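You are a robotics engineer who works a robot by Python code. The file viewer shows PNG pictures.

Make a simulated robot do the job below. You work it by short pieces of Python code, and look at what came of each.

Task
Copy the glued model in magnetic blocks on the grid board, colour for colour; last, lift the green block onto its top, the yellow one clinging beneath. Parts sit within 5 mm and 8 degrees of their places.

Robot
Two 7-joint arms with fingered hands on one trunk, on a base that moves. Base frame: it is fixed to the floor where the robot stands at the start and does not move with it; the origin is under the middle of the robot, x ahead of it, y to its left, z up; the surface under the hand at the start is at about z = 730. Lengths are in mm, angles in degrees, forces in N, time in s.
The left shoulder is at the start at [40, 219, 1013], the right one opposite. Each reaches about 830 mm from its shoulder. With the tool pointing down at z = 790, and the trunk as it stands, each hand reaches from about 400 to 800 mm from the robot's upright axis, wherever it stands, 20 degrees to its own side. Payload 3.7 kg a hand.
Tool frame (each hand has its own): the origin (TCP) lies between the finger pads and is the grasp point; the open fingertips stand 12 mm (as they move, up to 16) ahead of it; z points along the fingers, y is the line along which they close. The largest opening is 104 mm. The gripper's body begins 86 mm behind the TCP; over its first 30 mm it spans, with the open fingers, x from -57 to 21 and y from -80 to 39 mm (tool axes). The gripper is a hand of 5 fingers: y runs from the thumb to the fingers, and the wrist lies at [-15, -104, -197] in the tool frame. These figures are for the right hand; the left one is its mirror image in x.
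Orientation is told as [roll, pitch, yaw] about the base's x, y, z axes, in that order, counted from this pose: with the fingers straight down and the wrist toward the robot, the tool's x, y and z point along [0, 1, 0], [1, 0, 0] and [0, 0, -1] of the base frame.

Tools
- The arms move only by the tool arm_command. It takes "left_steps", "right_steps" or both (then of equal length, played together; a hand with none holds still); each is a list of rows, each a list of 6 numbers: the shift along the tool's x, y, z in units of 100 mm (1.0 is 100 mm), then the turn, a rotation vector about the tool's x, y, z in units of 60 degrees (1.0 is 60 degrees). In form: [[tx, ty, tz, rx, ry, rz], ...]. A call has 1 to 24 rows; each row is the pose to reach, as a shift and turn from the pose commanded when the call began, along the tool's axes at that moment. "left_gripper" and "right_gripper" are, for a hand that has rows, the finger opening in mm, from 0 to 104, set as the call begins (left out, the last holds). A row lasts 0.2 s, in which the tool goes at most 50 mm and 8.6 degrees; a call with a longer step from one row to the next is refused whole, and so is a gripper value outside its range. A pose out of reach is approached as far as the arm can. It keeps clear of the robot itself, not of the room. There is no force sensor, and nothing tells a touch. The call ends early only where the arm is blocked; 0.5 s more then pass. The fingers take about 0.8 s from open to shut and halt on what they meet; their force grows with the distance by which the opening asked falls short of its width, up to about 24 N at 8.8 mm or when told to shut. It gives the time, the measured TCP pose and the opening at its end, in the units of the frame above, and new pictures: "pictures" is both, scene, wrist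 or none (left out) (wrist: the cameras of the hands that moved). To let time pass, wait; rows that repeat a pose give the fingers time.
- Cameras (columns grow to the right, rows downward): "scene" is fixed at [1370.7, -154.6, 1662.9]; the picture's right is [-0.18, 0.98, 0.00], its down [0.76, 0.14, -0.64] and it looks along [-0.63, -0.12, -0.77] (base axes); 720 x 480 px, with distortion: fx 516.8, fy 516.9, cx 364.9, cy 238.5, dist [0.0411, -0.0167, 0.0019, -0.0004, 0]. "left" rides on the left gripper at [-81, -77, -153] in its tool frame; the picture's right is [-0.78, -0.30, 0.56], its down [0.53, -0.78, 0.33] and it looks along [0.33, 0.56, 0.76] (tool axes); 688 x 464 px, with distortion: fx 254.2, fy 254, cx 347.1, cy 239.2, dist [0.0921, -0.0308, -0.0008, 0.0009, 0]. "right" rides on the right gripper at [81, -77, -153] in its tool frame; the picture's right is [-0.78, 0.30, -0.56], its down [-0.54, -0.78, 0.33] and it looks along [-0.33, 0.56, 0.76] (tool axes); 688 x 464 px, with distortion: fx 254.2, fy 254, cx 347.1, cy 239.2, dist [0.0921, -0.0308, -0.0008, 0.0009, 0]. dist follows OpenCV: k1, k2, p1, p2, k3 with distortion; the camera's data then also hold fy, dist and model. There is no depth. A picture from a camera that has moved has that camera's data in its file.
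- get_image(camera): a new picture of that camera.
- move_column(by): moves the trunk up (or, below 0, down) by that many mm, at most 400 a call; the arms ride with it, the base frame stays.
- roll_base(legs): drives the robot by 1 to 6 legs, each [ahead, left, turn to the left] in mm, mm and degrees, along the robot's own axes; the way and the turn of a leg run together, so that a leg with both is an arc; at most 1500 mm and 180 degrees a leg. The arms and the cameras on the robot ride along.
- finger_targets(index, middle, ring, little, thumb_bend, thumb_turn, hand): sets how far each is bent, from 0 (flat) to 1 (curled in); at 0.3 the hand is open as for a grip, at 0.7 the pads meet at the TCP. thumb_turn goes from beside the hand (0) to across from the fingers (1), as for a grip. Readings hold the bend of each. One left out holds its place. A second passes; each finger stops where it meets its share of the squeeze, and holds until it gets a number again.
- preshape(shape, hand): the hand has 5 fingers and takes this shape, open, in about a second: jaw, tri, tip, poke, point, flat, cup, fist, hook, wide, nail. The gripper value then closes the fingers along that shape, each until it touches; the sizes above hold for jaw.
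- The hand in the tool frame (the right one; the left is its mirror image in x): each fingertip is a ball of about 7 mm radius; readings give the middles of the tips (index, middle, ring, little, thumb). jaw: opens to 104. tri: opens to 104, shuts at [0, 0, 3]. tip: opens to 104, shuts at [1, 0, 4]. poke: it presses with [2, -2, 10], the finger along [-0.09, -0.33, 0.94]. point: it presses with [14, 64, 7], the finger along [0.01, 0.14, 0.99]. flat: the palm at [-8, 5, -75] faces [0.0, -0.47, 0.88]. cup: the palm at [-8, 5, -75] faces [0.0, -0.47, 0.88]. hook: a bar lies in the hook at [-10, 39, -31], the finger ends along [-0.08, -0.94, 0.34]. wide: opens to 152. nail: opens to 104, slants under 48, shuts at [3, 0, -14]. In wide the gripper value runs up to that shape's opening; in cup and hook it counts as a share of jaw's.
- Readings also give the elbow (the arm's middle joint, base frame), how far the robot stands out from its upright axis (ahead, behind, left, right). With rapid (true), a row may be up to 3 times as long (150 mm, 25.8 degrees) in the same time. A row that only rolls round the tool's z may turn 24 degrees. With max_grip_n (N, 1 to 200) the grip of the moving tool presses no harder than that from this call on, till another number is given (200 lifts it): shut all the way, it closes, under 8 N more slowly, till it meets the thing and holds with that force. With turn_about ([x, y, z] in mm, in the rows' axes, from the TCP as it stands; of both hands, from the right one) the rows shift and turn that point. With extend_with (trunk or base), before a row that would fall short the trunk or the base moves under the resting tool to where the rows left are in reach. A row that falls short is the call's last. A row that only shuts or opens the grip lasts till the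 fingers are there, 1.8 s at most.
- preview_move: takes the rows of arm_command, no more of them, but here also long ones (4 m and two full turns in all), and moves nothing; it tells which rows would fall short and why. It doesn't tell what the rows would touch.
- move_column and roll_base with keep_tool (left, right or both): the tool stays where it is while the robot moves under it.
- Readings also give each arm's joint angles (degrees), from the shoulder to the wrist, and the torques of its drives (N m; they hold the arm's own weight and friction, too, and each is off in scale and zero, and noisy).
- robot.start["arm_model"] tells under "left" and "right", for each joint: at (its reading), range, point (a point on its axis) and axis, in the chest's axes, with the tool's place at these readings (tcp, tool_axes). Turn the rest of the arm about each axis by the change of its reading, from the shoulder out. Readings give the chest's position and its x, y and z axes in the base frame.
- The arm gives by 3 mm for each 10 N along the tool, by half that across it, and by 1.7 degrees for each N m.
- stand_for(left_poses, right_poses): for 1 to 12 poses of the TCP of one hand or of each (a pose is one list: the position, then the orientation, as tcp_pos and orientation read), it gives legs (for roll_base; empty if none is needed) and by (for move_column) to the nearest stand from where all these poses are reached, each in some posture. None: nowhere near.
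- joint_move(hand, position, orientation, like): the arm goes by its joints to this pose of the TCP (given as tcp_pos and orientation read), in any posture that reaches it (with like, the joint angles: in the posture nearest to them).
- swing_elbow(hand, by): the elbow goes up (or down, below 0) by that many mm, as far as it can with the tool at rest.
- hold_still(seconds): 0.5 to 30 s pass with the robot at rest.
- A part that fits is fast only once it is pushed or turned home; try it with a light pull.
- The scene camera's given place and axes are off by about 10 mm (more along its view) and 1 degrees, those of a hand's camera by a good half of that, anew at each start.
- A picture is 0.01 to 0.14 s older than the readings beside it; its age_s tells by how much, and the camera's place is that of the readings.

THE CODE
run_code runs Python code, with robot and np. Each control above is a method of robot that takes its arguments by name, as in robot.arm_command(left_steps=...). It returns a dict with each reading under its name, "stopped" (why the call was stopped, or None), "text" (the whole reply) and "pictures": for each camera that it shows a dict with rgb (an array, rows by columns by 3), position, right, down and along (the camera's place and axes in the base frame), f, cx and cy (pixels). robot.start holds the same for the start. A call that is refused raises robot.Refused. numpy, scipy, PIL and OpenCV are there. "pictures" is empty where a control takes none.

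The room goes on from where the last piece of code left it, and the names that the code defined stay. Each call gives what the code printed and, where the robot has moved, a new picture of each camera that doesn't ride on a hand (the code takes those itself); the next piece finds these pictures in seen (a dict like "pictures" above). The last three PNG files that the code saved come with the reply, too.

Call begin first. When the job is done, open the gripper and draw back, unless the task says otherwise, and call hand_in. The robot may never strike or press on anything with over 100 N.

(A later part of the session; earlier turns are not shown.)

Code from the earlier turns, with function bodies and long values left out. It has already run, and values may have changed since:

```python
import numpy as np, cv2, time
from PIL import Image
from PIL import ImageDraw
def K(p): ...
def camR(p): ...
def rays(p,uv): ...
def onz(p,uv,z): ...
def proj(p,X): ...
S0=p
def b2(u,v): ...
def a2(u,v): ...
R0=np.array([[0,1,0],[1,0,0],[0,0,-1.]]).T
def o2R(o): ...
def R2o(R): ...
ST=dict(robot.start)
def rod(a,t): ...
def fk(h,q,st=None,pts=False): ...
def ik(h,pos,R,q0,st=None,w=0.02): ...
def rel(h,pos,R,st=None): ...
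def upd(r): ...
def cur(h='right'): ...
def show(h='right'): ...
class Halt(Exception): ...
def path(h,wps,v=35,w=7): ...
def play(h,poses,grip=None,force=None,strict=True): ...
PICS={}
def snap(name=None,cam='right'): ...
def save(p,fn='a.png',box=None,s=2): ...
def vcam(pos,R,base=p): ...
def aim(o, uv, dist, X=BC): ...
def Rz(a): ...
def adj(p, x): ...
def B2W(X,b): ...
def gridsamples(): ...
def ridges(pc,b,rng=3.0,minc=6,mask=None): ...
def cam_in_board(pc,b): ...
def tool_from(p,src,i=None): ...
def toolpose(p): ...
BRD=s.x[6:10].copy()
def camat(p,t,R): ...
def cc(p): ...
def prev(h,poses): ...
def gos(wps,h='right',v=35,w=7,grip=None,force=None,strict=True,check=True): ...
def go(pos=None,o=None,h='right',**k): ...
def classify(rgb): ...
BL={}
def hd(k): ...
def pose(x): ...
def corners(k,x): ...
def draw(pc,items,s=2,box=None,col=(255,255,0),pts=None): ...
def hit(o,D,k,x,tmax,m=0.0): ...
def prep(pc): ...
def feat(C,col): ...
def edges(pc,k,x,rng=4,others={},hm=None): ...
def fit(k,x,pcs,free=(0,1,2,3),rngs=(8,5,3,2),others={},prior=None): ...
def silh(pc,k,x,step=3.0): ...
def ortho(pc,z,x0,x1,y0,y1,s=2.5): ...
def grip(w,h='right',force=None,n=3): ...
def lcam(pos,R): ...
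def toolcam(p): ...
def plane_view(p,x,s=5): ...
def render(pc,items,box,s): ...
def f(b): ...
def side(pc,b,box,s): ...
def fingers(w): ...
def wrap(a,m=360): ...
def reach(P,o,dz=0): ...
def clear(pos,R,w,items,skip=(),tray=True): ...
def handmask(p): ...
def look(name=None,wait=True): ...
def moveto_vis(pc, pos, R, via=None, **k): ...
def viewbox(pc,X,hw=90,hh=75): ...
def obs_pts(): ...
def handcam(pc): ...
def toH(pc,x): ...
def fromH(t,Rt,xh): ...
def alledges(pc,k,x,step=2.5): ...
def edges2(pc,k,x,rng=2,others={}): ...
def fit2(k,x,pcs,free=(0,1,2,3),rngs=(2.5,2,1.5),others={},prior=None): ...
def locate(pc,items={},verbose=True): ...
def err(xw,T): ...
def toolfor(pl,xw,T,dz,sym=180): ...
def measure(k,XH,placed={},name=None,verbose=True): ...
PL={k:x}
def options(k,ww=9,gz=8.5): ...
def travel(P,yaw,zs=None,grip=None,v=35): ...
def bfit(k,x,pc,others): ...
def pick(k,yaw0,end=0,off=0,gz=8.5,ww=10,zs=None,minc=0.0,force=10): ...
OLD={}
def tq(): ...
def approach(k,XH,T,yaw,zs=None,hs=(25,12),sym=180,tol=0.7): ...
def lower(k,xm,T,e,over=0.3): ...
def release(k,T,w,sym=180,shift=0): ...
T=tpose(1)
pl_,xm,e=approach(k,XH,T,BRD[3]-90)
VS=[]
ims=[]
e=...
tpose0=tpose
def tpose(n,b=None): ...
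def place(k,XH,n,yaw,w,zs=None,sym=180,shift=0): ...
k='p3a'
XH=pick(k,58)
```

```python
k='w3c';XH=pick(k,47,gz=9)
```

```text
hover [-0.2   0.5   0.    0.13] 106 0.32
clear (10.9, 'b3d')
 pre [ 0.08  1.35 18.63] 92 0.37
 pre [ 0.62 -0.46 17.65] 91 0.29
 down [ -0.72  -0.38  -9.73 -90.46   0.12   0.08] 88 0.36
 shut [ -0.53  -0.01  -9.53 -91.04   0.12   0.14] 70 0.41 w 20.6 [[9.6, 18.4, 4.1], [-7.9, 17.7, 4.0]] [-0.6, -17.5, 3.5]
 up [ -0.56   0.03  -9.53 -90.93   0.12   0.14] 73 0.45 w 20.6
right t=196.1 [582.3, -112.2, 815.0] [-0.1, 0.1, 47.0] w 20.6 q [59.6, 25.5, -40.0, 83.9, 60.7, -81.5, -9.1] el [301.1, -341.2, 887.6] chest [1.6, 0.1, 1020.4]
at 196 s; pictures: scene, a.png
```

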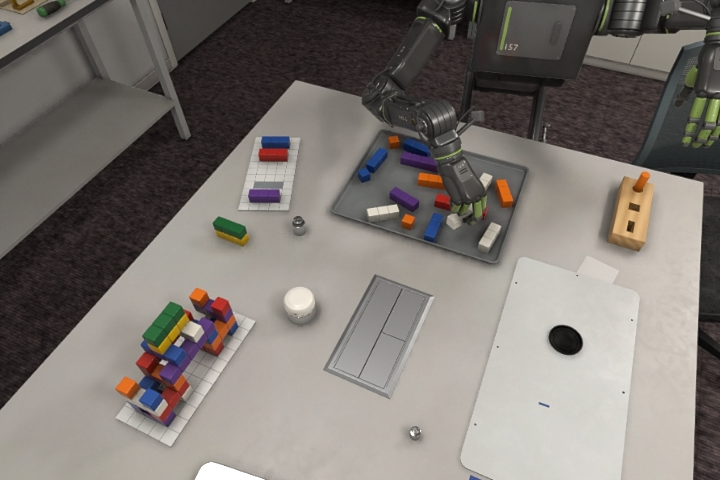

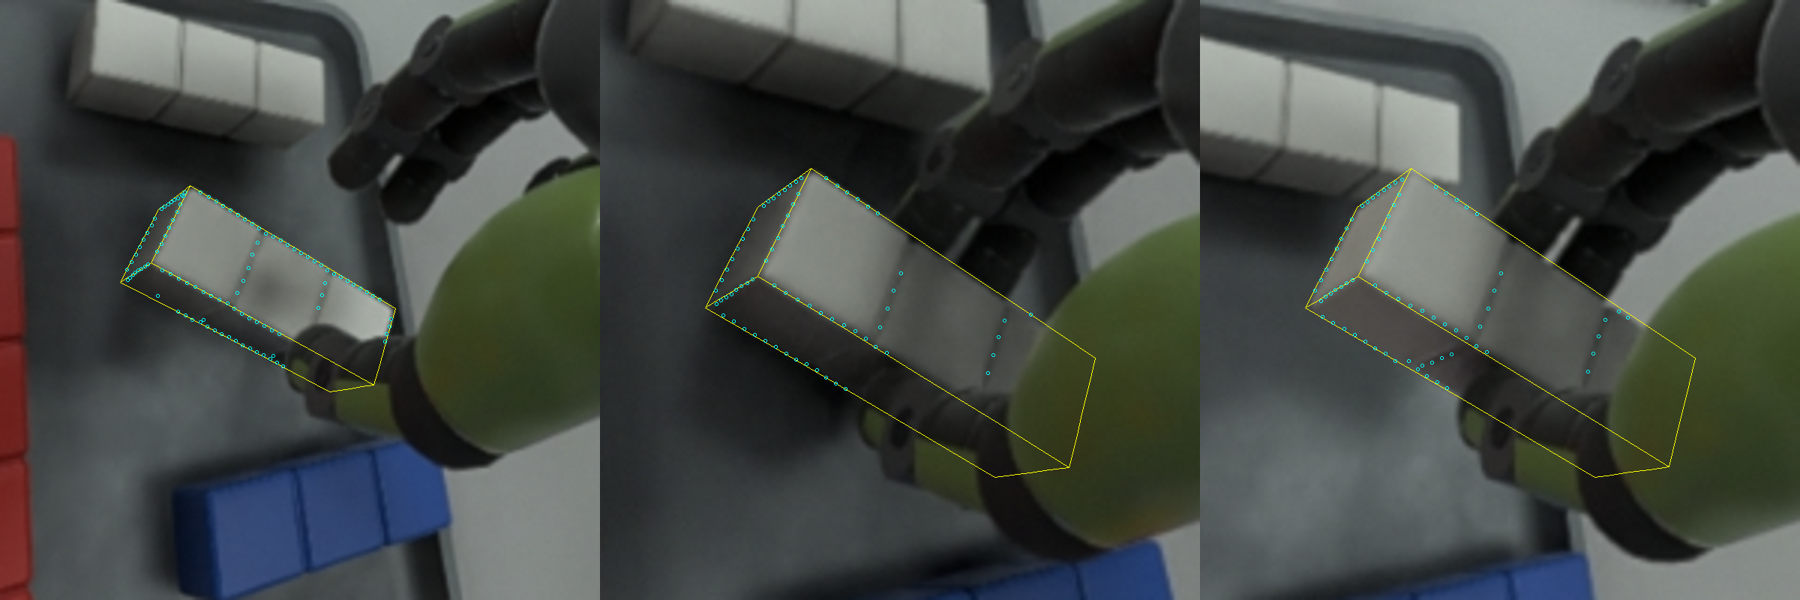

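```python
place(k,XH,2,BRD[3],31)
```

```text
h 25 inhand [ -0.86  -0.12  -9.53 -91.96] err [-1.38 -2.11 27.05 -1.17]
 h 25 inhand [ -1.01  -0.38  -9.53 -90.88] err [-0.04  0.96 26.13  0.02]
 h 12 inhand [ -0.98  -0.4   -9.53 -90.91] err [-0.07  0.99 25.95  0.1 ]
 h 12 inhand [ -0.98  -0.41  -9.53 -90.86] err [ 0.37  1.23 12.18  0.14]
 h 12 inhand [ -1.06  -0.44  -9.53 -90.92] err [-0.04 -0.71 12.66  0.05]
 h 12 inhand [ -0.99  -0.44  -9.53 -90.74] err [ 0.01 -0.41 12.51  0.09]
 clear (1.7, 'p3a')
 5mm [ -0.85  -0.55  -9.53 -90.55] [0.28 0.42 4.03 0.41]
 set: inhand [ -0.64  -0.4   -9.53 -90.02] err [-0.1   0.56  0.72  0.88] tq [ 9.51 11.35  4.66  3.41  0.58  0.78 -0.01]
 open [-1.63  0.01  0.   -0.24] 60 0.46 w 29.4
 placed w3c [-0.25  0.55  0.    3.41] 68 0.51
at 215 s; pictures: scene, b.png
```

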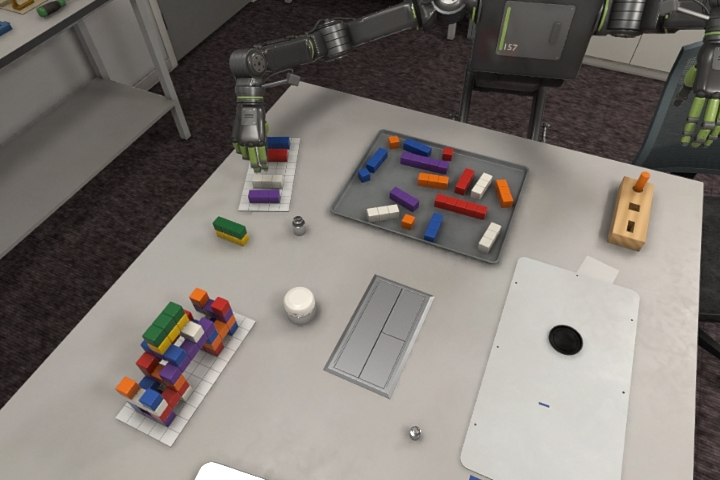

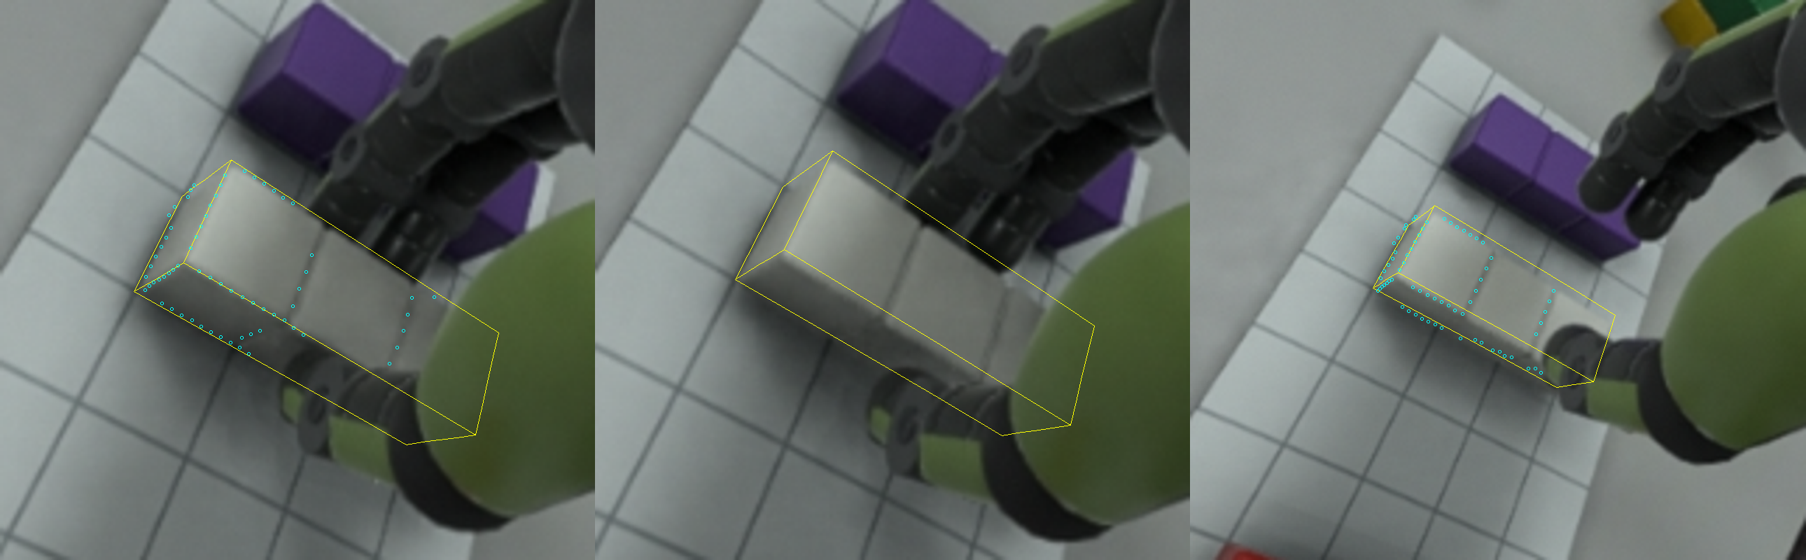

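```python
def views(lst,X,zmin,items=None):
    out=[]
    for o,uv,dd in lst:
        P=aim(o,uv,dd,X);P[2]=max(P[2],zmin);go(P,o);pc=look();out.append(locate(pc,PL if items is None else items))
    return out
X=B2W([70,0,12],BRD)
p0,_=cur();go(p0+[0,0,25])
VS=views([((0,0,5),(200,260),220),((0,0,-40),(220,230),220),((0,0,-80),(270,170),240)],X,812)
for v in VS: print(fit2('w3c',np.r_[tpose(2),0,0],[v],free=(0,1,3,4),rngs=(4,3,2),others=PL))
ims=[draw(v,{},5,viewbox(v,X,75,75)) for v in VS];ims2=[draw(v,{'w3':tpose(2),'p3':tpose(3)},5,viewbox(v,X,75,75)) for v in VS]
Image.fromarray(np.vstack([np.hstack(ims),np.hstack(ims2)])).resize((1800,1200)).save('a.png')
sc=snap(None,'scene');Image.fromarray(np.hstack([S0['rgb'][125:225,230:310],sc['rgb'][125:225,230:310]])).resize((1280,800),Image.BICUBIC).save('b.png')
```

```text
PREVIEW: right hand would fall short: row 3 (row 3: the arm is stretched; short by 35.0 mm and 2.0 degrees; no clear posture reaches the last pose from here; it does with the base 0.0 mm ahead and -100.0 to the left; it does with the tool turned by [-19.0, -23.0, 0.0] degrees about the base axes; with extend_with the robot looks for a place from which the rows are in reach)
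right fingertips at the last pose, as now bent (base frame): [[568.0, -683.0, 807.0], [570.0, -700.0, 807.0], [541.0, -719.0, 866.0], [541.0, -731.0, 873.0], [523.0, -696.0, 808.0]]
Traceback (most recent call last):
  File "code42", line 9, in <module>
    VS=views([((0,0,5),(200,260),220),((0,0,-40),(220,230),220),((0,0,-80),(270,170),240)],X,812)
  File "code42", line 5, in views
    P=aim(o,uv,dd,X);P[2]=max(P[2],zmin);go(P,o);pc=look();out.append(locate(pc,PL if items is None else items))
                                         ~~^^^^^
  File "code13", line 15, in go
    p0,Ra=cur(h);return gos([(p0 if pos is None else pos,Ra if o is None else o)],h,**k)
                        ~~~^^^^^^^^^^^^^^^^^^^^^^^^^^^^^^^^^^^^^^^^^^^^^^^^^^^^^^^^^^^^^
  File "code13", line 12, in gos
    if not t.startswith('every row'): print('PREVIEW:',t);raise Halt()
                                                          ^^^^^^^^^^^^
Halt
at 215 s; pictures: scene
```

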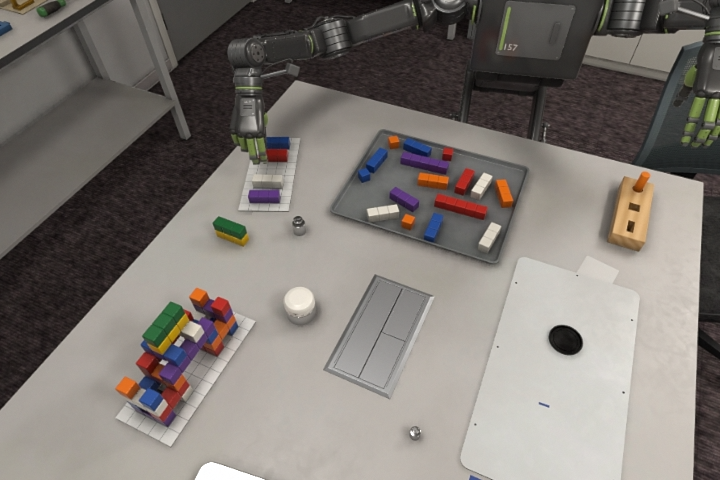

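```python
VS=views([((0,0,0),(240,200),230),((0,0,-40),(220,230),220),((0,0,-80),(270,170),240)],X,812)
for v in VS: print(fit2('w3c',np.r_[tpose(2),0,0],[v],free=(0,1,3,4),rngs=(4,3,2),others=PL))
ims=[draw(v,{},5,viewbox(v,X,75,75)) for v in VS];ims2=[draw(v,{'w3':tpose(2),'p3':tpose(3)},5,viewbox(v,X,75,75)) for v in VS]
Image.fromarray(np.vstack([np.hstack(ims),np.hstack(ims2)])).resize((1800,1200)).save('a.png')
sc=snap(None,'scene');Image.fromarray(np.hstack([S0['rgb'][125:225,230:310],sc['rgb'][125:225,230:310]])).resize((1280,800),Image.BICUBIC).save('b.png')
```

```text
locate 110 [-1.35 -0.89  0.03 -0.    0.06  0.03] 0.06
locate 110 [-1.53 -0.11 -0.02 -0.03 -0.04  0.  ] 0.09
locate 101 [-1.59 -1.28  0.35 -0.02  0.09 -0.01] 0.05
(array([ 502.69, -605.66,  746.  ,   98.27,   -1.51,    0.  ]), 130, 0.44)
(array([ 502.29, -605.68,  746.  ,   98.39,   -0.42,    0.  ]), 104, 0.27)
(array([ 502.86, -605.73,  746.  ,   99.04,   -2.36,    0.  ]), 66, 0.73)
at 221 s; pictures: scene, a.png, b.png
```

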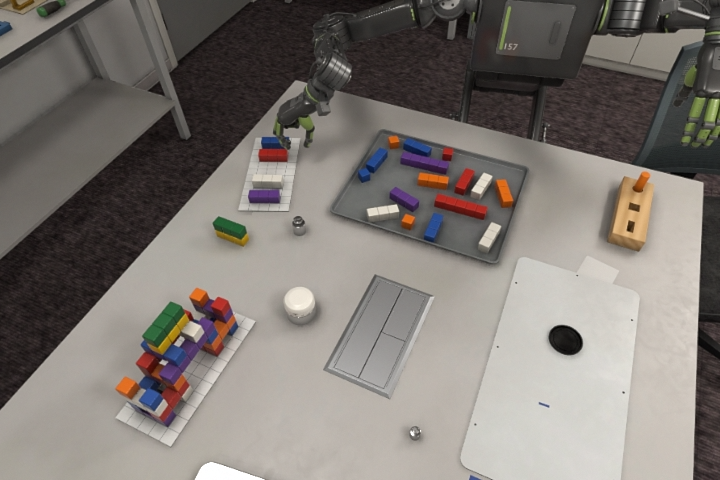

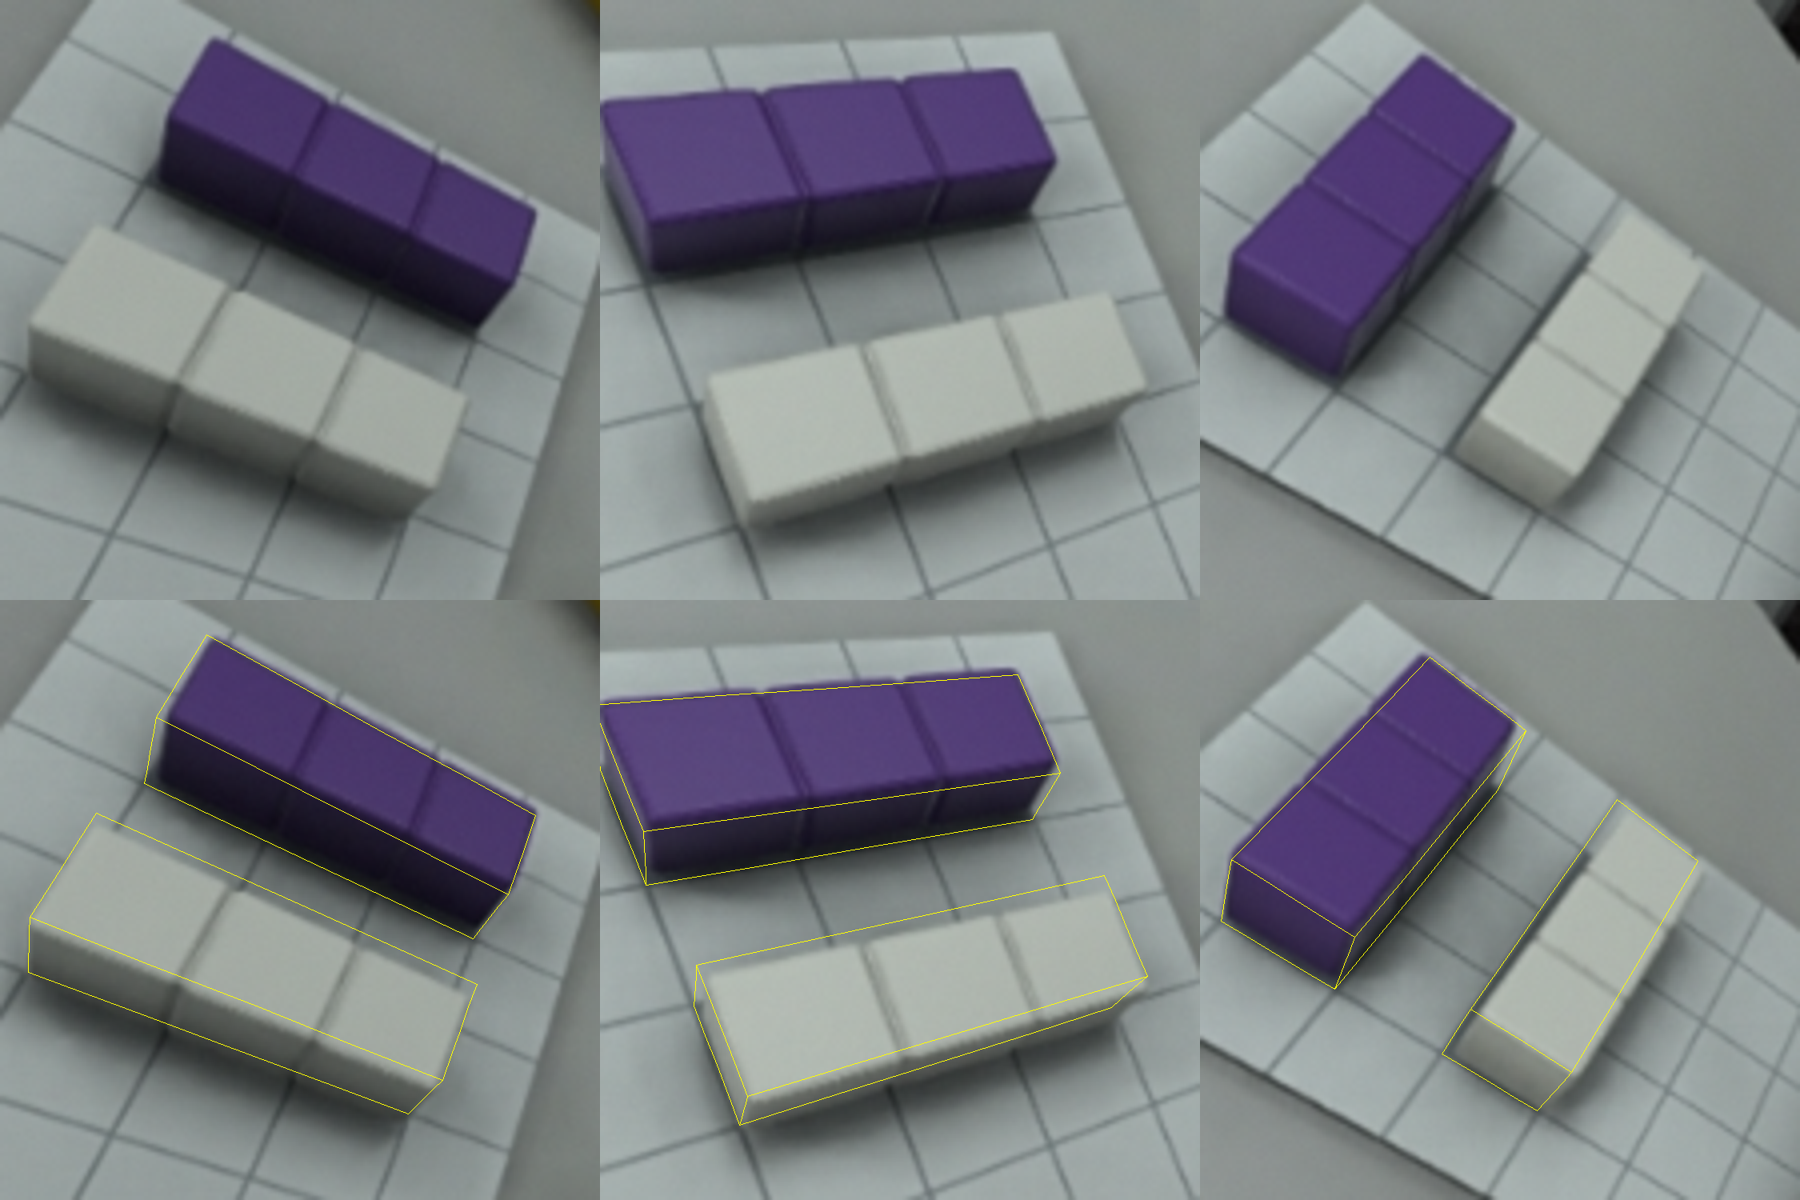

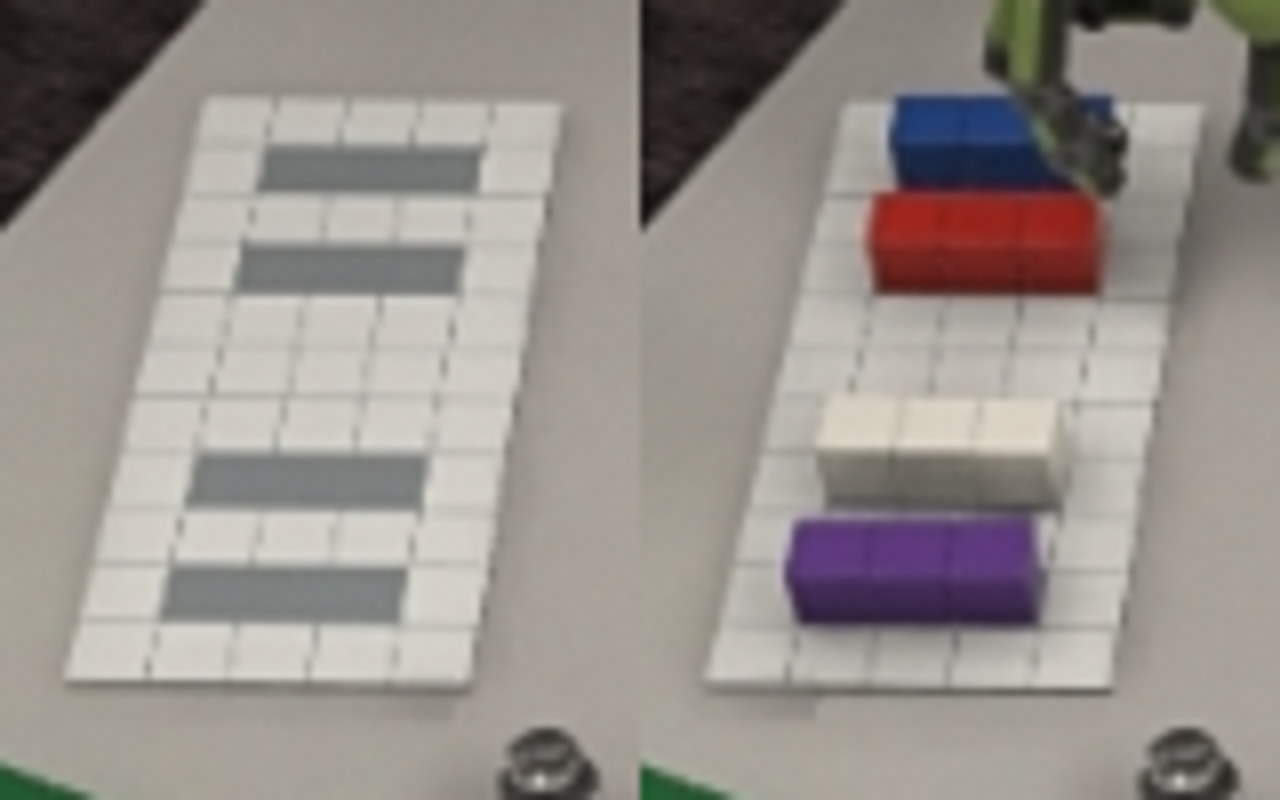

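```python
def reboard(pls):
    # pls: located cameras; move BRD so that they agree with the robot's own readings
    global BRD
    d=np.mean([pl['tool'][0]-toolpose(pl)[0] for pl in pls],0)-[.7,-.1,0];d[2]=0
    print('board shift',-d);BRD=BRD.copy();BRD[:3]-=d
    for kk in PL: PL[kk]=PL[kk]-np.r_[d,0]
for kk,n in(('p3a',3),('w3c',2)):
    PL[kk]=fit2(kk,tpose(n)+([-2,0,0,0] if n==2 else [1,0,0,0]),VS,free=(0,1,3),others=PL)[0];print(kk,err(PL[kk],tpose(n)))
reboard(VS)
qL=np.array(ST['left_joint angles']);qR=np.array([59.6,25.5,-40,84,60,-81,-9.])
for lyaw,lroll in((-30,0),(-60,0),(-45,-20),(-30,-30),(-60,-20)):
  for uv in((500,200),(480,120),(560,280)):
    RLh=o2R([lroll,0,lyaw]);c=lcam((0,0,0),RLh);d=rays(c,[uv])[0];tgt=np.array([520,-80,930.]);PLh=tgt-d*230-c['position']
    ql,el=ik('left',PLh,RLh,qL)
    # right tool x must point against d
    z=np.array([0,0,-1.]);z=z-d*(z@d);z/=np.linalg.norm(z);Rr=np.array([-d,np.cross(z,-d),z]).T
    qr,er=ik('right',tgt,Rr,qR)
    print(lyaw,lroll,uv,PLh.round(),round(el),'d',d,'right',R2o(Rr).round(),round(er),'sep',np.linalg.norm(PLh-tgt).round())
```

```text
p3a [ 1.91 -0.7   0.    1.04]
w3c [-2.3   0.24  0.   -1.27]
board shift [-1.78  1.7  -0.  ]
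-30 0 (500, 200) [561.  34. 981.] 0 d [ 0.29 -0.36 -0.89] right [63. -0. 38.] 0 sep 132.0
-30 0 (480, 120) [530.  73. 947.] 0 d [ 0.42 -0.53 -0.74] right [48.  0. 39.] 0 sep 154.0
-30 0 (560, 280) [ 614.    1. 1001.] 0 d [ 0.06 -0.21 -0.98] right [77. -0. 15.] 0 sep 143.0
-60 0 (500, 200) [613.  -2. 981.] 58 d [ 0.07 -0.45 -0.89] right [63.  0.  8.] 0 sep 132.0
-60 0 (480, 120) [605.  47. 947.] 59 d [ 0.1  -0.67 -0.74] right [48.  0.  9.] 0 sep 154.0
-60 0 (560, 280) [ 642.  -57. 1001.] 68 d [-0.06 -0.21 -0.98] right [ 77.   0. -15.] 0 sep 143.0
-45 -20 (500, 200) [597.  27. 937.] 24 d [-0.02 -0.63 -0.78] right [51.  0. -2.] 0 sep 132.0
-45 -20 (480, 120) [568.  63. 899.] 19 d [ 0.1  -0.79 -0.61] right [38.  0.  7.] 0 sep 154.0
-45 -20 (560, 280) [644. -14. 957.] 41 d [-0.23 -0.45 -0.86] right [ 60.   0. -27.] 0 sep 143.0
-30 -30 (500, 200) [566.  43. 914.] 0 d [ 0.07 -0.72 -0.68] right [43.  0.  6.] 0 sep 132.0
-30 -30 (480, 120) [526.  64. 876.] 0 d [ 0.25 -0.82 -0.52] right [31.  0. 17.] 0 sep 154.0
-30 -30 (560, 280) [624.  18. 933.] 0 d [-0.18 -0.62 -0.77] right [ 50.   0. -16.] 0 sep 143.0
-60 -20 (500, 200) [622.   4. 937.] 77 d [-0.19 -0.6  -0.78] right [ 51.   0. -17.] 0 sep 132.0
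-60 -20 (480, 120) [603.  46. 899.] 76 d [-0.11 -0.79 -0.61] right [38.  0. -8.] 0 sep 154.0
-60 -20 (560, 280) [657. -49. 957.] 89 d [-0.34 -0.37 -0.86] right [ 60.   0. -42.] 0 sep 143.0
at 221 s; pictures: none, as the robot has not moved
```

```python
dd=np.array([1.78,-1.7,0])+[2.2,.65,0];BRD[:3]+=dd
for kk in PL: PL[kk]=PL[kk]+np.r_[dd,0]
def cc(p):
    if isinstance(p,str): p=PICS[p]
    d=camat(p,*toolpose(p));d['tool0']=d['tool'];return d
def reboard(pls):
    global BRD
    d=np.mean([pl['tool'][0]-pl['tool0'][0] for pl in pls],0)-[.7,-.1,0];d[2]=0
    print('board shift',-d);BRD=BRD.copy();BRD[:3]-=d
    for kk in PL: PL[kk]=PL[kk]-np.r_[d,0]
travel(np.array([520,-80,930.]),17);go(None,(31,0,17),grip=21)
go((526,150,950),(-15,0,-30),h='left');go((526,64,876),(-30,0,-30),h='left');show('left');show()
SV=[]
for w in(21,31,70):
    grip(w,n=4);upd(robot.hold_still(seconds=.5));SV.append(snap('side%d'%w,'left'))
save(SV[0],'a.png',None,2)
```

```text
left t=231.5 [526.2, 63.7, 873.4] [-30.2, 0.3, -30.0] w 103.7 q [90.4, 43.3, -87.5, 92.7, -75.9, 48.2, -155.2] el [284.4, 421.7, 1023.2] chest [2.7, -0.9, 1020.1]
right t=231.5 [517.1, -80.6, 929.9] [31.1, 0.1, 16.9] w 21.1 q [69.8, 40.5, -48.4, 102.2, 77.9, -73.3, 46.6] el [275.9, -412.4, 946.2] chest [2.7, -0.9, 1020.1]
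at 237 s; pictures: scene, a.png
```

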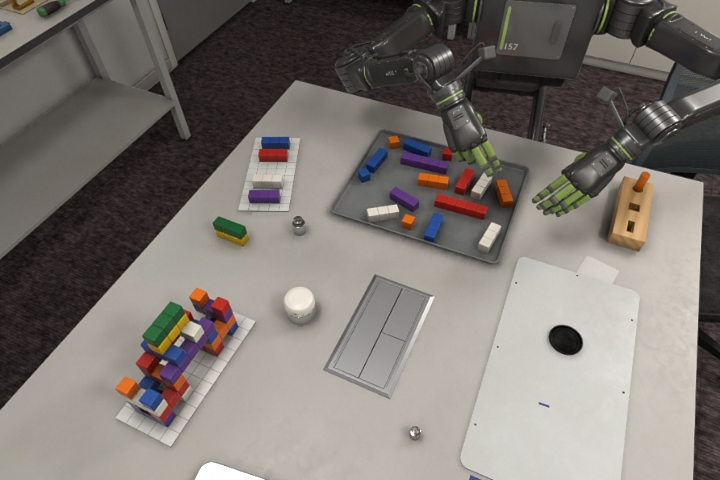

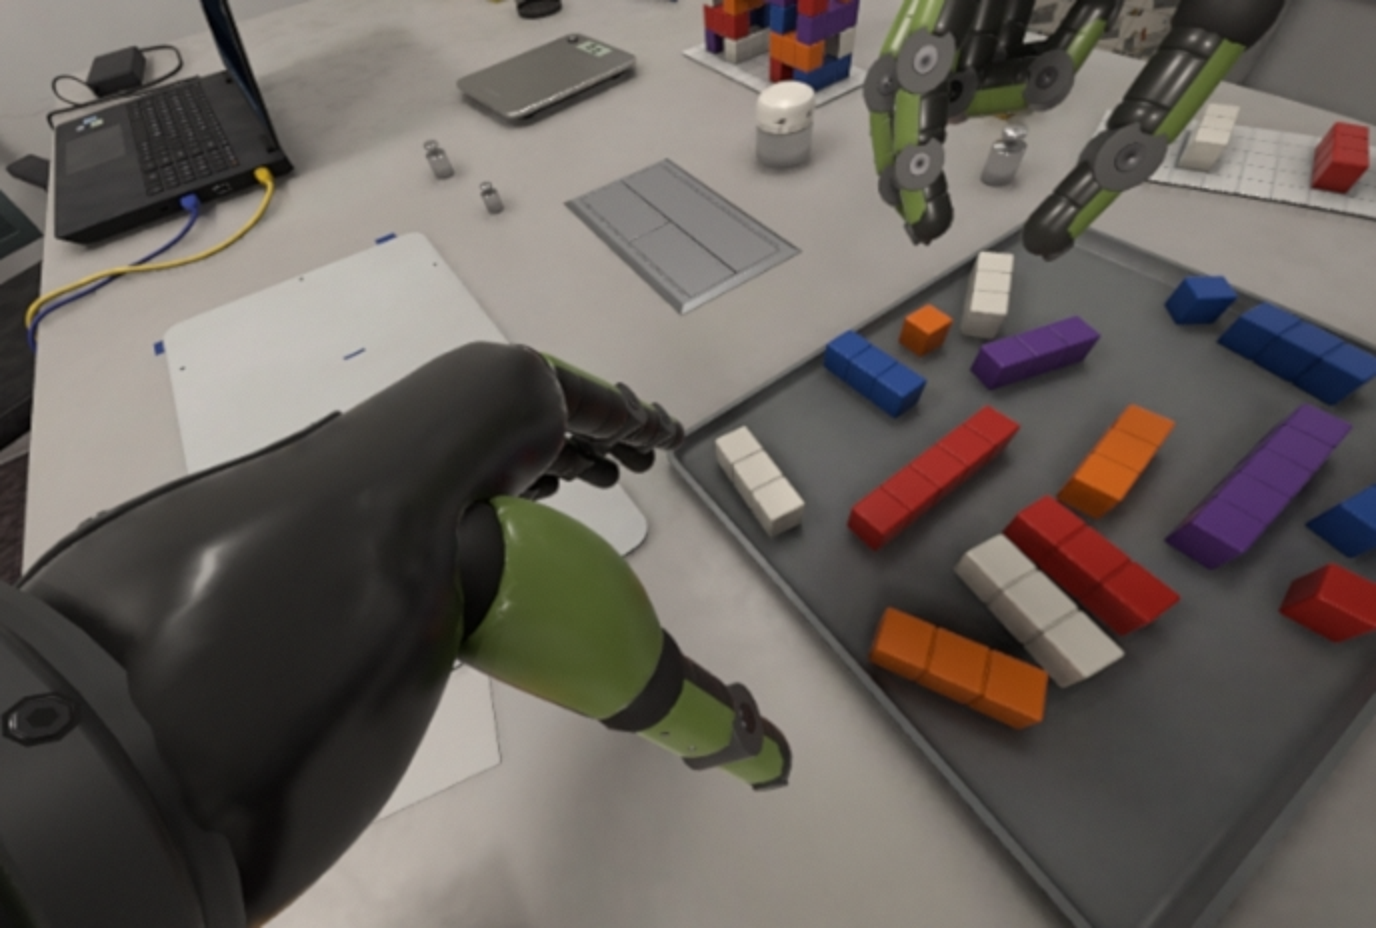

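```python
def side_view(p,x,s=6):
    t=np.array(p['st']['right_tcp_pos']);R=o2R(p['st']['right_orientation']);Y,Z=np.meshgrid(np.arange(-70,70,1/s),np.arange(-60,25,1/s))
    uv=proj(p,np.c_[np.full(Y.size,x),Y.ravel(),Z.ravel()]@R.T+t).astype(np.float32).reshape(*Y.shape,2)
    im=Image.fromarray(cv2.remap(np.clip(p['rgb']*1.4,0,255).astype(np.uint8),uv[...,0],uv[...,1],cv2.INTER_CUBIC));d=ImageDraw.Draw(im)
    for y in range(-70,70,10): d.line([((y+70)*s,0),((y+70)*s,600)],fill=(0,200,255));d.text(((y+70)*s+2,8),str(y),fill='yellow')
    for z in range(-60,25,10): d.line([(0,(z+60)*s),(900,(z+60)*s)],fill=(0,200,255));d.text((8,(z+60)*s),str(z),fill='yellow')
    for tt in p['st']['right_fingertips']:
        if abs(tt[0]-x)<4: d.ellipse([(tt[1]+70-7)*s,(tt[2]+60-7)*s,(tt[1]+70+7)*s,(tt[2]+60+7)*s],outline='red')
    return np.array(im)
Image.fromarray(np.vstack([np.hstack([side_view(p,9),side_view(p,0)]) for p in SV])).save('a.png')
p=SV[0];print(o2R(p['st']['right_orientation']).T@(p['position']-p['st']['right_tcp_pos']))
go((526,150,950),(-15,0,-30),h='left');go((480,260,1040),(0,0,0),h='left');go(None,(0,0,17))
```

```text
[228.47   2.33   0.36]
at 242 s; pictures: scene, a.png
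```

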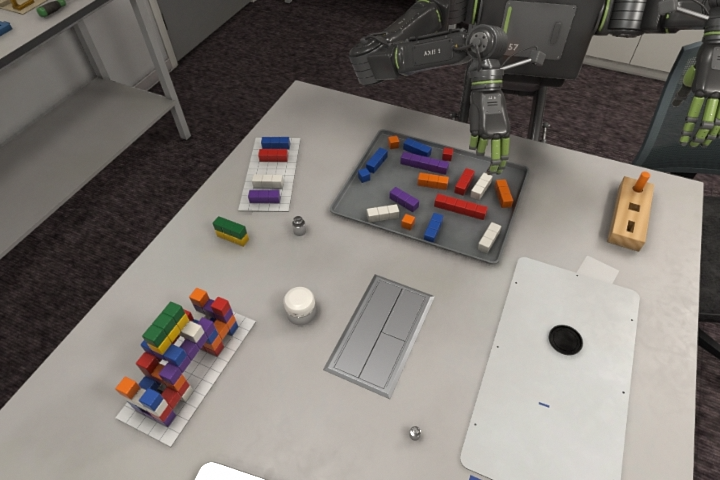

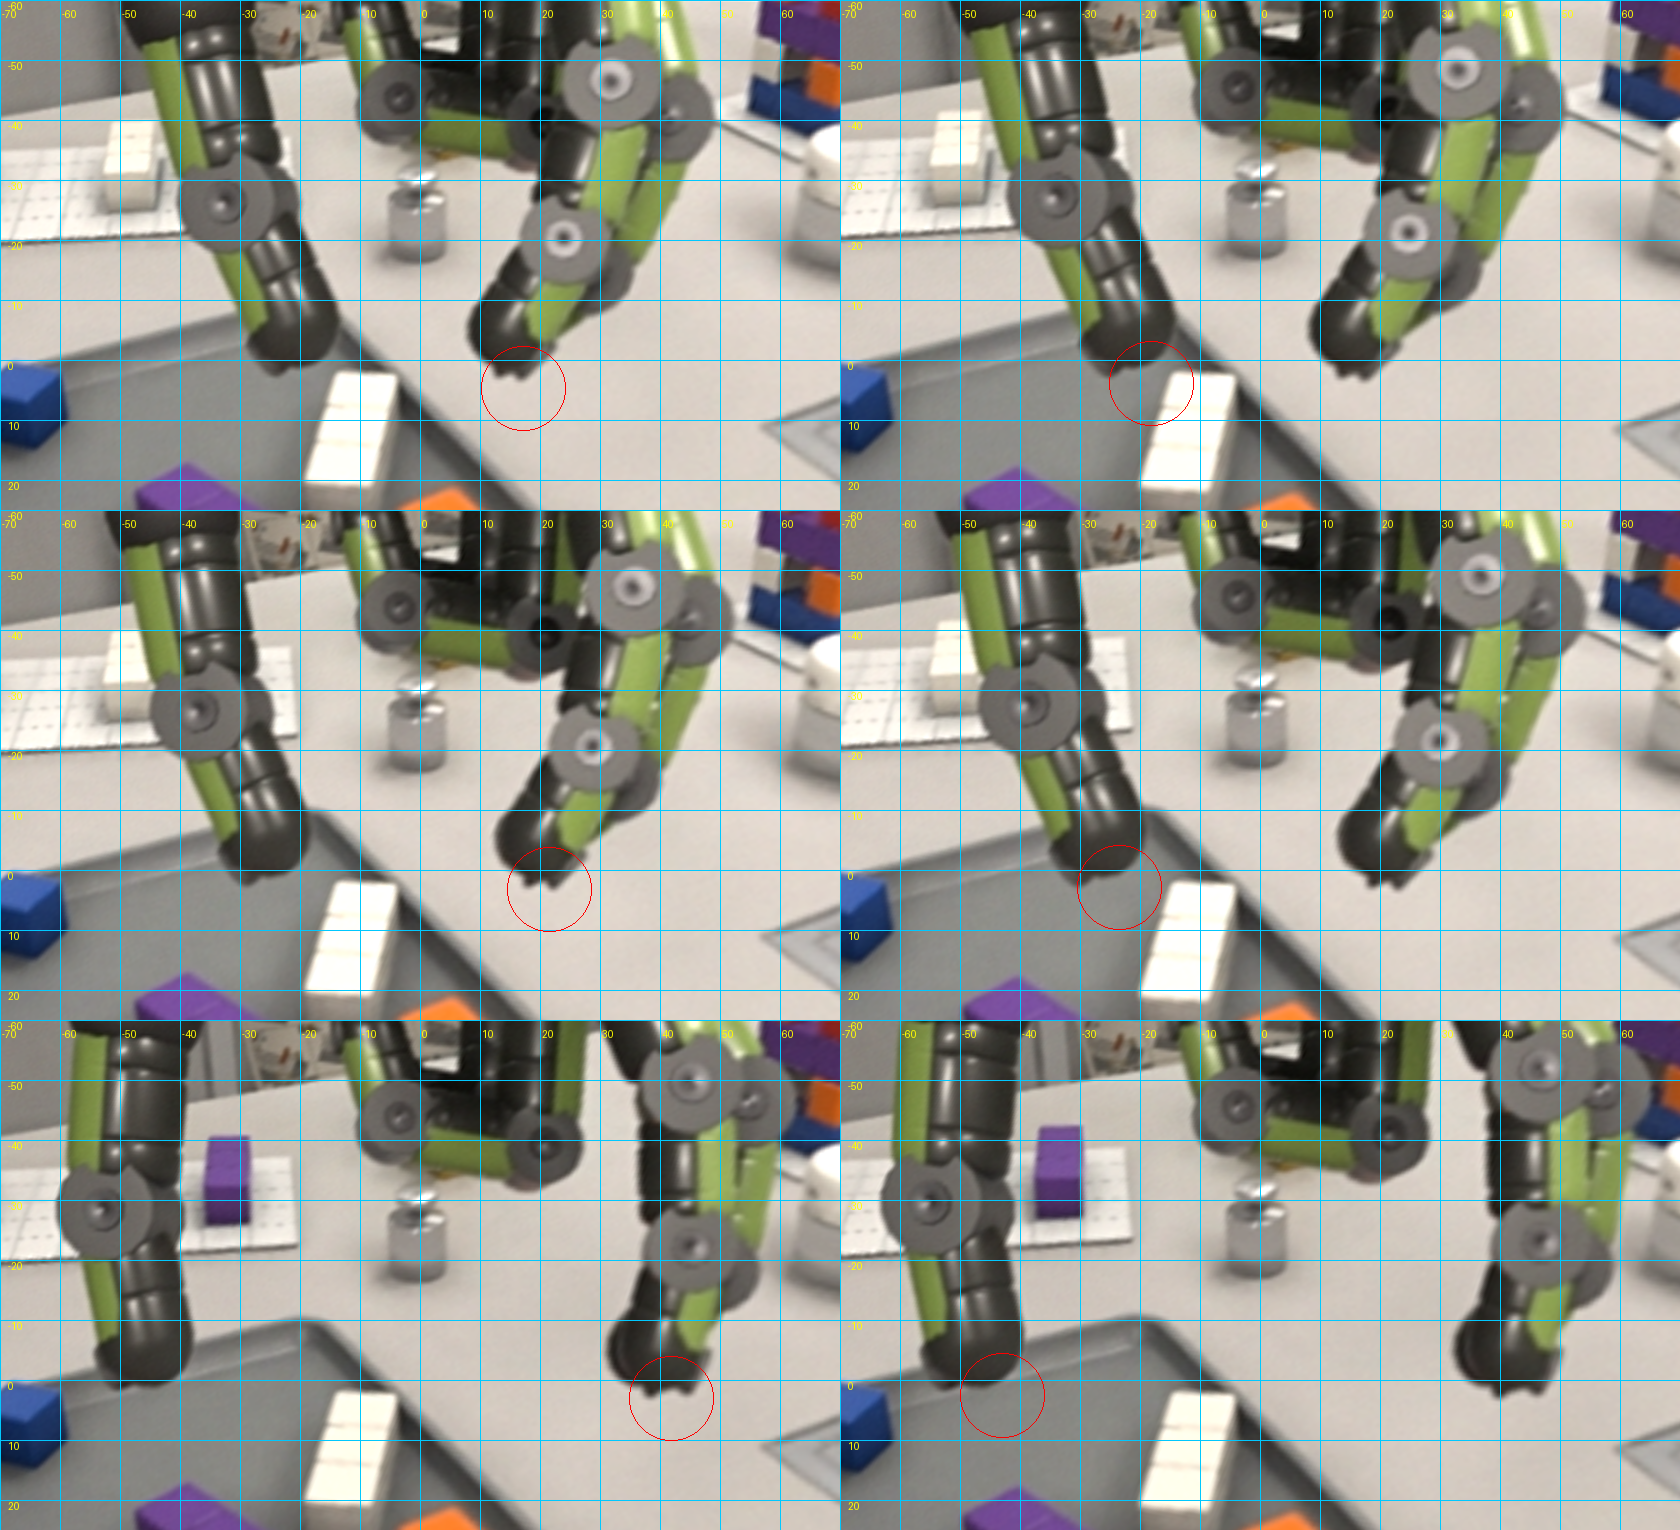

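```python
def fingers(w):
    P=[];f=np.clip((w-25)/45,0,1.2);yt=w/2+7
    for x0,d0,d1,e0,e1 in((9,(8.2,-14.6),(4,-16),(16,-40),(5,-43)),(-9,(15.4,-10.3),(12.6,-13),(28.4,-37),(19,-42))):
        d=np.array(d0)*(1-f)+np.array(d1)*f;e=np.array(e0)*(1-f)+np.array(e1)*f
        a=np.array([x0,yt,4,7.3]);b=np.array([x0,yt+d[0],4+d[1],7.8]);c=np.array([x0+1,yt+e[0],4+e[1],9])
        P+=list(np.linspace(a,b,7))+list(np.linspace(b,c,6))
    yt=-w/2-7.5;a=np.array([0,yt,3,8]);b=np.array([0,yt-10+5*f,-17-2*f,9.5]);c=np.array([0,yt-18+12*f,-50,11])
    P+=list(np.linspace(a,b,8))+list(np.linspace(b,c,5))
    return np.array(P)
for w in(21,29,31,33):
    for gz in(8.5,10):
        T1=tpose(1);print(w,gz,'thumb',clear(T1[:3]+[0,0,gz],o2R([0,0,BRD[3]]),w,{'b3':tpose(0)},tray=False),'fingers',clear(tpose(0)[:3]+[0,0,gz],o2R([0,0,BRD[3]]),w,{'b3':T1},tray=False))
for kk in BL: options(kk,gz=9)
```

```text
21 8.5 thumb (5.3, 'b3') fingers (-2.7, 'b3')
21 10 thumb (6.1, 'b3') fingers (-1.8, 'b3')
29 8.5 thumb (2.2, 'b3') fingers (-5.1, 'b3')
29 10 thumb (2.9, 'b3') fingers (-3.7, 'b3')
31 8.5 thumb (1.4, 'b3') fingers (-5.1, 'b3')
31 10 thumb (2.1, 'b3') fingers (-4.3, 'b3')
33 8.5 thumb (0.6, 'b3') fingers (-5.9, 'b3')
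33 10 thumb (1.5, 'b3') fingers (-4.8, 'b3')
o1a S -66 0.5/b3a | S 113 -7.6/b3a | E  23 5.8/b3a
b3a S -22 -3.6/p5 -4.4/p5 -5.7/p5 | E  67 -0.0/o1a | E-112 -5.4/o1a
r1 S -87 -3.3/b3a | S  92 6.5/b3a | E   2 -4.6/p5
p5 S  -9 -5.9/b3a -7.4/b3a -0.9/b3a
b3b S-109 7.1/rim 6.5/rim 5.7/rim | S  70 6.2/rim 7.1/rim 8.0/rim | E -19 -6.6/b1
b1 S -58 -0.5/b3b | S 121 -6.4/b3b | E  31 5.4/rim
o3a S  -2 8.4/p5 7.5/p5 6.7/p5 | E  87 -5.0/r3b | E -92 1.8/r3b
r3b S-106 -5.6/w3a -6.0/w3a -6.3/w3a | S  73 -7.6/w3a -7.6/w3a -7.6/w3a | E -16 8.2/r5
w3a S-110 -7.6/r3b -7.6/r3b -7.6/r3b | S  69 -6.1/r3b -5.7/r3b -5.3/r3b | E -20 8.6/r5
o3b S -74 -3.5/w3a 0.4/w3a 4.7/rim | S 105 1.9/rim 4.2/rim 6.5/rim | E  15 0.9/rim
p3b S -29 -3.3/w3b -1.7/w3b -6.2/w3b | E  60 20.8/b3d | E-119 26.5/b3d
r5 S -10 9.4/b3d 10.8/r3b 13.1/w3a
w3b S  22 3.5/rim 6.4/rim 9.3/rim | E 112 3.7/p3b | E -67 -0.0/rim
o1b S-106 -7.6/w3b | S  73 1.3/w3b | E -16 4.9/rim
b3d S-101 6.3/o1b 2.3/o1b 2.5/o1b | S  78 11.1/o1b 10.4/o1b 10.0/o1b | E -11 -0.6/rim
w3d S-110 2.8/rim 3.7/rim 4.6/rim | S  69 4.0/rim 3.1/rim 2.2/rim | E -20 8.5/rim
at 242 s; pictures: none, as the robot has not moved
```

```python
def pick(k,yaw0,end=0,off=0,gz=8.5,ww=10,zs=None,minc=0.5,force=10,lift=60):
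    size=(int(k[1])*25 if end else 25);w=size+ww;onb=k in PL
    if onb: BL[k]=PL.pop(k)
    AL={**BL,**PL}
    def lk():
        pc=look();return locate(pc,AL,False) if onb else pc
    def gp(x):
        yaw=yaw0+wrap(x[3]-90+90*end-yaw0,90 if k[1]=='1' else 180);R=o2R([0,0,yaw]);return x[:3]+[0,0,gz]+R[:,0]*off,R,yaw
    P,R,yaw=gp(BL[k]);travel(P+[0,0,40],yaw,zs,grip=w)
    pc=lk();x,n,e=bfit(k,BL[k],pc,AL);print('hover',x-BL[k],n,e);i0=draw(pc,{k:x},4,(230,190,430,390),pts=obs_pts())
    if n<20 or np.linalg.norm(x[:2]-BL[k][:2])>4: i0.save('a.png');raise Halt('fit')
    BL[k]=x;P,R,yaw=gp(x);c=clear(P,R,w,AL,(k,),tray=not onb);print('clear',c)
    if c[0]<minc: raise Halt('clear')
    moveto_vis(pc,P+[0,0,18],R,v=10)
    for it in range(3):
        pc=lk();x,n,e=fit2(k,BL[k],[pc],free=(0,1,3),others=AL);P,R,yaw=gp(x);d=R.T@(P-pc['tool'][0]);print(' pre',d,n,e)
        if np.abs(d[:2]).max()<1.0 or it==2: break
        t=pc['tool'][0];moveto_vis(pc,np.r_[t[:2]+.8*(P-t)[:2],t[2]],R,v=5)
    t=pc['tool'][0];moveto_vis(pc,np.r_[t[:2]+.4*(P-t)[:2],P[2]+.5],pc['tool'][1],v=6)
    pc=lk();x,n,e=fit2(k,x,[pc],free=(0,1,3),others=AL);xh=toH(pc,x);print(' down',xh,n,e)
    if pc['tool'][0][2]>P[2]+1.5 or abs(xh[1]+off)>1.3:
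        p0,Ra=cur();go(p0-[0,0,max(0,pc['tool'][0][2]-P[2]-.5)]+Ra[:,0]*(xh[1]+off)*.7,v=2)
    grip(0,force=force,n=5)
    pc=lk();x,n,e=fit2(k,x,[pc],free=(0,1,3),others=AL,rngs=(3.5,2,1.5));XH=toH(pc,x);print(' shut',XH,n,e,'w',ST['right_gripper_width'],ST['right_fingertips'][:2],ST['right_fingertips'][4])
    i1=draw(pc,{k:x},5,(260,190,420,350),pts=obs_pts())
    if abs(ST['right_gripper_width']-(size-4))>4: Image.fromarray(np.hstack([i0,i1])).save('a.png');raise Halt('width')
    p0,_=cur();gos([(p0+[0,0,min(lift,18)],cur()[1])],v=7 if not onb else 3)
    if lift>18: go(p0+[0,0,lift],v=22)
    pc=look();hc=handcam(pc);xh,n,e=fit2(k,XH,[hc],free=(0,1,3));print(' up',xh,n,e,'w',ST['right_gripper_width'])
    i2=draw(hc,{k:xh},5,(260,190,420,350),pts=obs_pts())
    Image.fromarray(np.hstack([i0,i1,i2])).resize((1500,500)).save('a.png');show()
    OLD[k]=BL.pop(k);return xh
k='p3a';XH=pick(k,-80,end=1,lift=8)
pc=look();pl_=locate(pc,{**PL,k:tpose(3)});print(err(fromH(*pl_['tool'],XH),tpose(3)))
```

```text
hover [-0.51  0.    0.    0.07] 118 0.31
clear (29.0, 'w3c')
 pre [-0.    0.53 17.64] 122 0.35
 down [  0.68   0.78  -9.41 179.79  -0.17  -0.09] 107 0.34
 shut [  1.1    0.7   -9.4  179.73  -0.19  -0.08] 93 0.35 w 70.4 [[7.7, 44.6, 3.3], [-7.8, 44.2, 3.7]] [0.2, -42.2, 3.3]
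 up [  1.1    1.05  -9.4  180.67  -0.19  -0.08] 98 0.58 w 70.3
right t=253.8 [554.9, -596.7, 763.4] [-0.1, 0.0, -79.5] w 70.3 q [68.0, 54.2, -60.7, 55.8, 37.0, -84.0, 78.8] el [230.2, -467.4, 957.2] chest [2.6, -1.6, 1024.6]
locate 56 [ 1.74 -0.07 -0.02 -0.08  0.08  0.03] 0.07
[ 2.   -1.87  7.36  1.72]
at 254 s; pictures: scene, a.png
```

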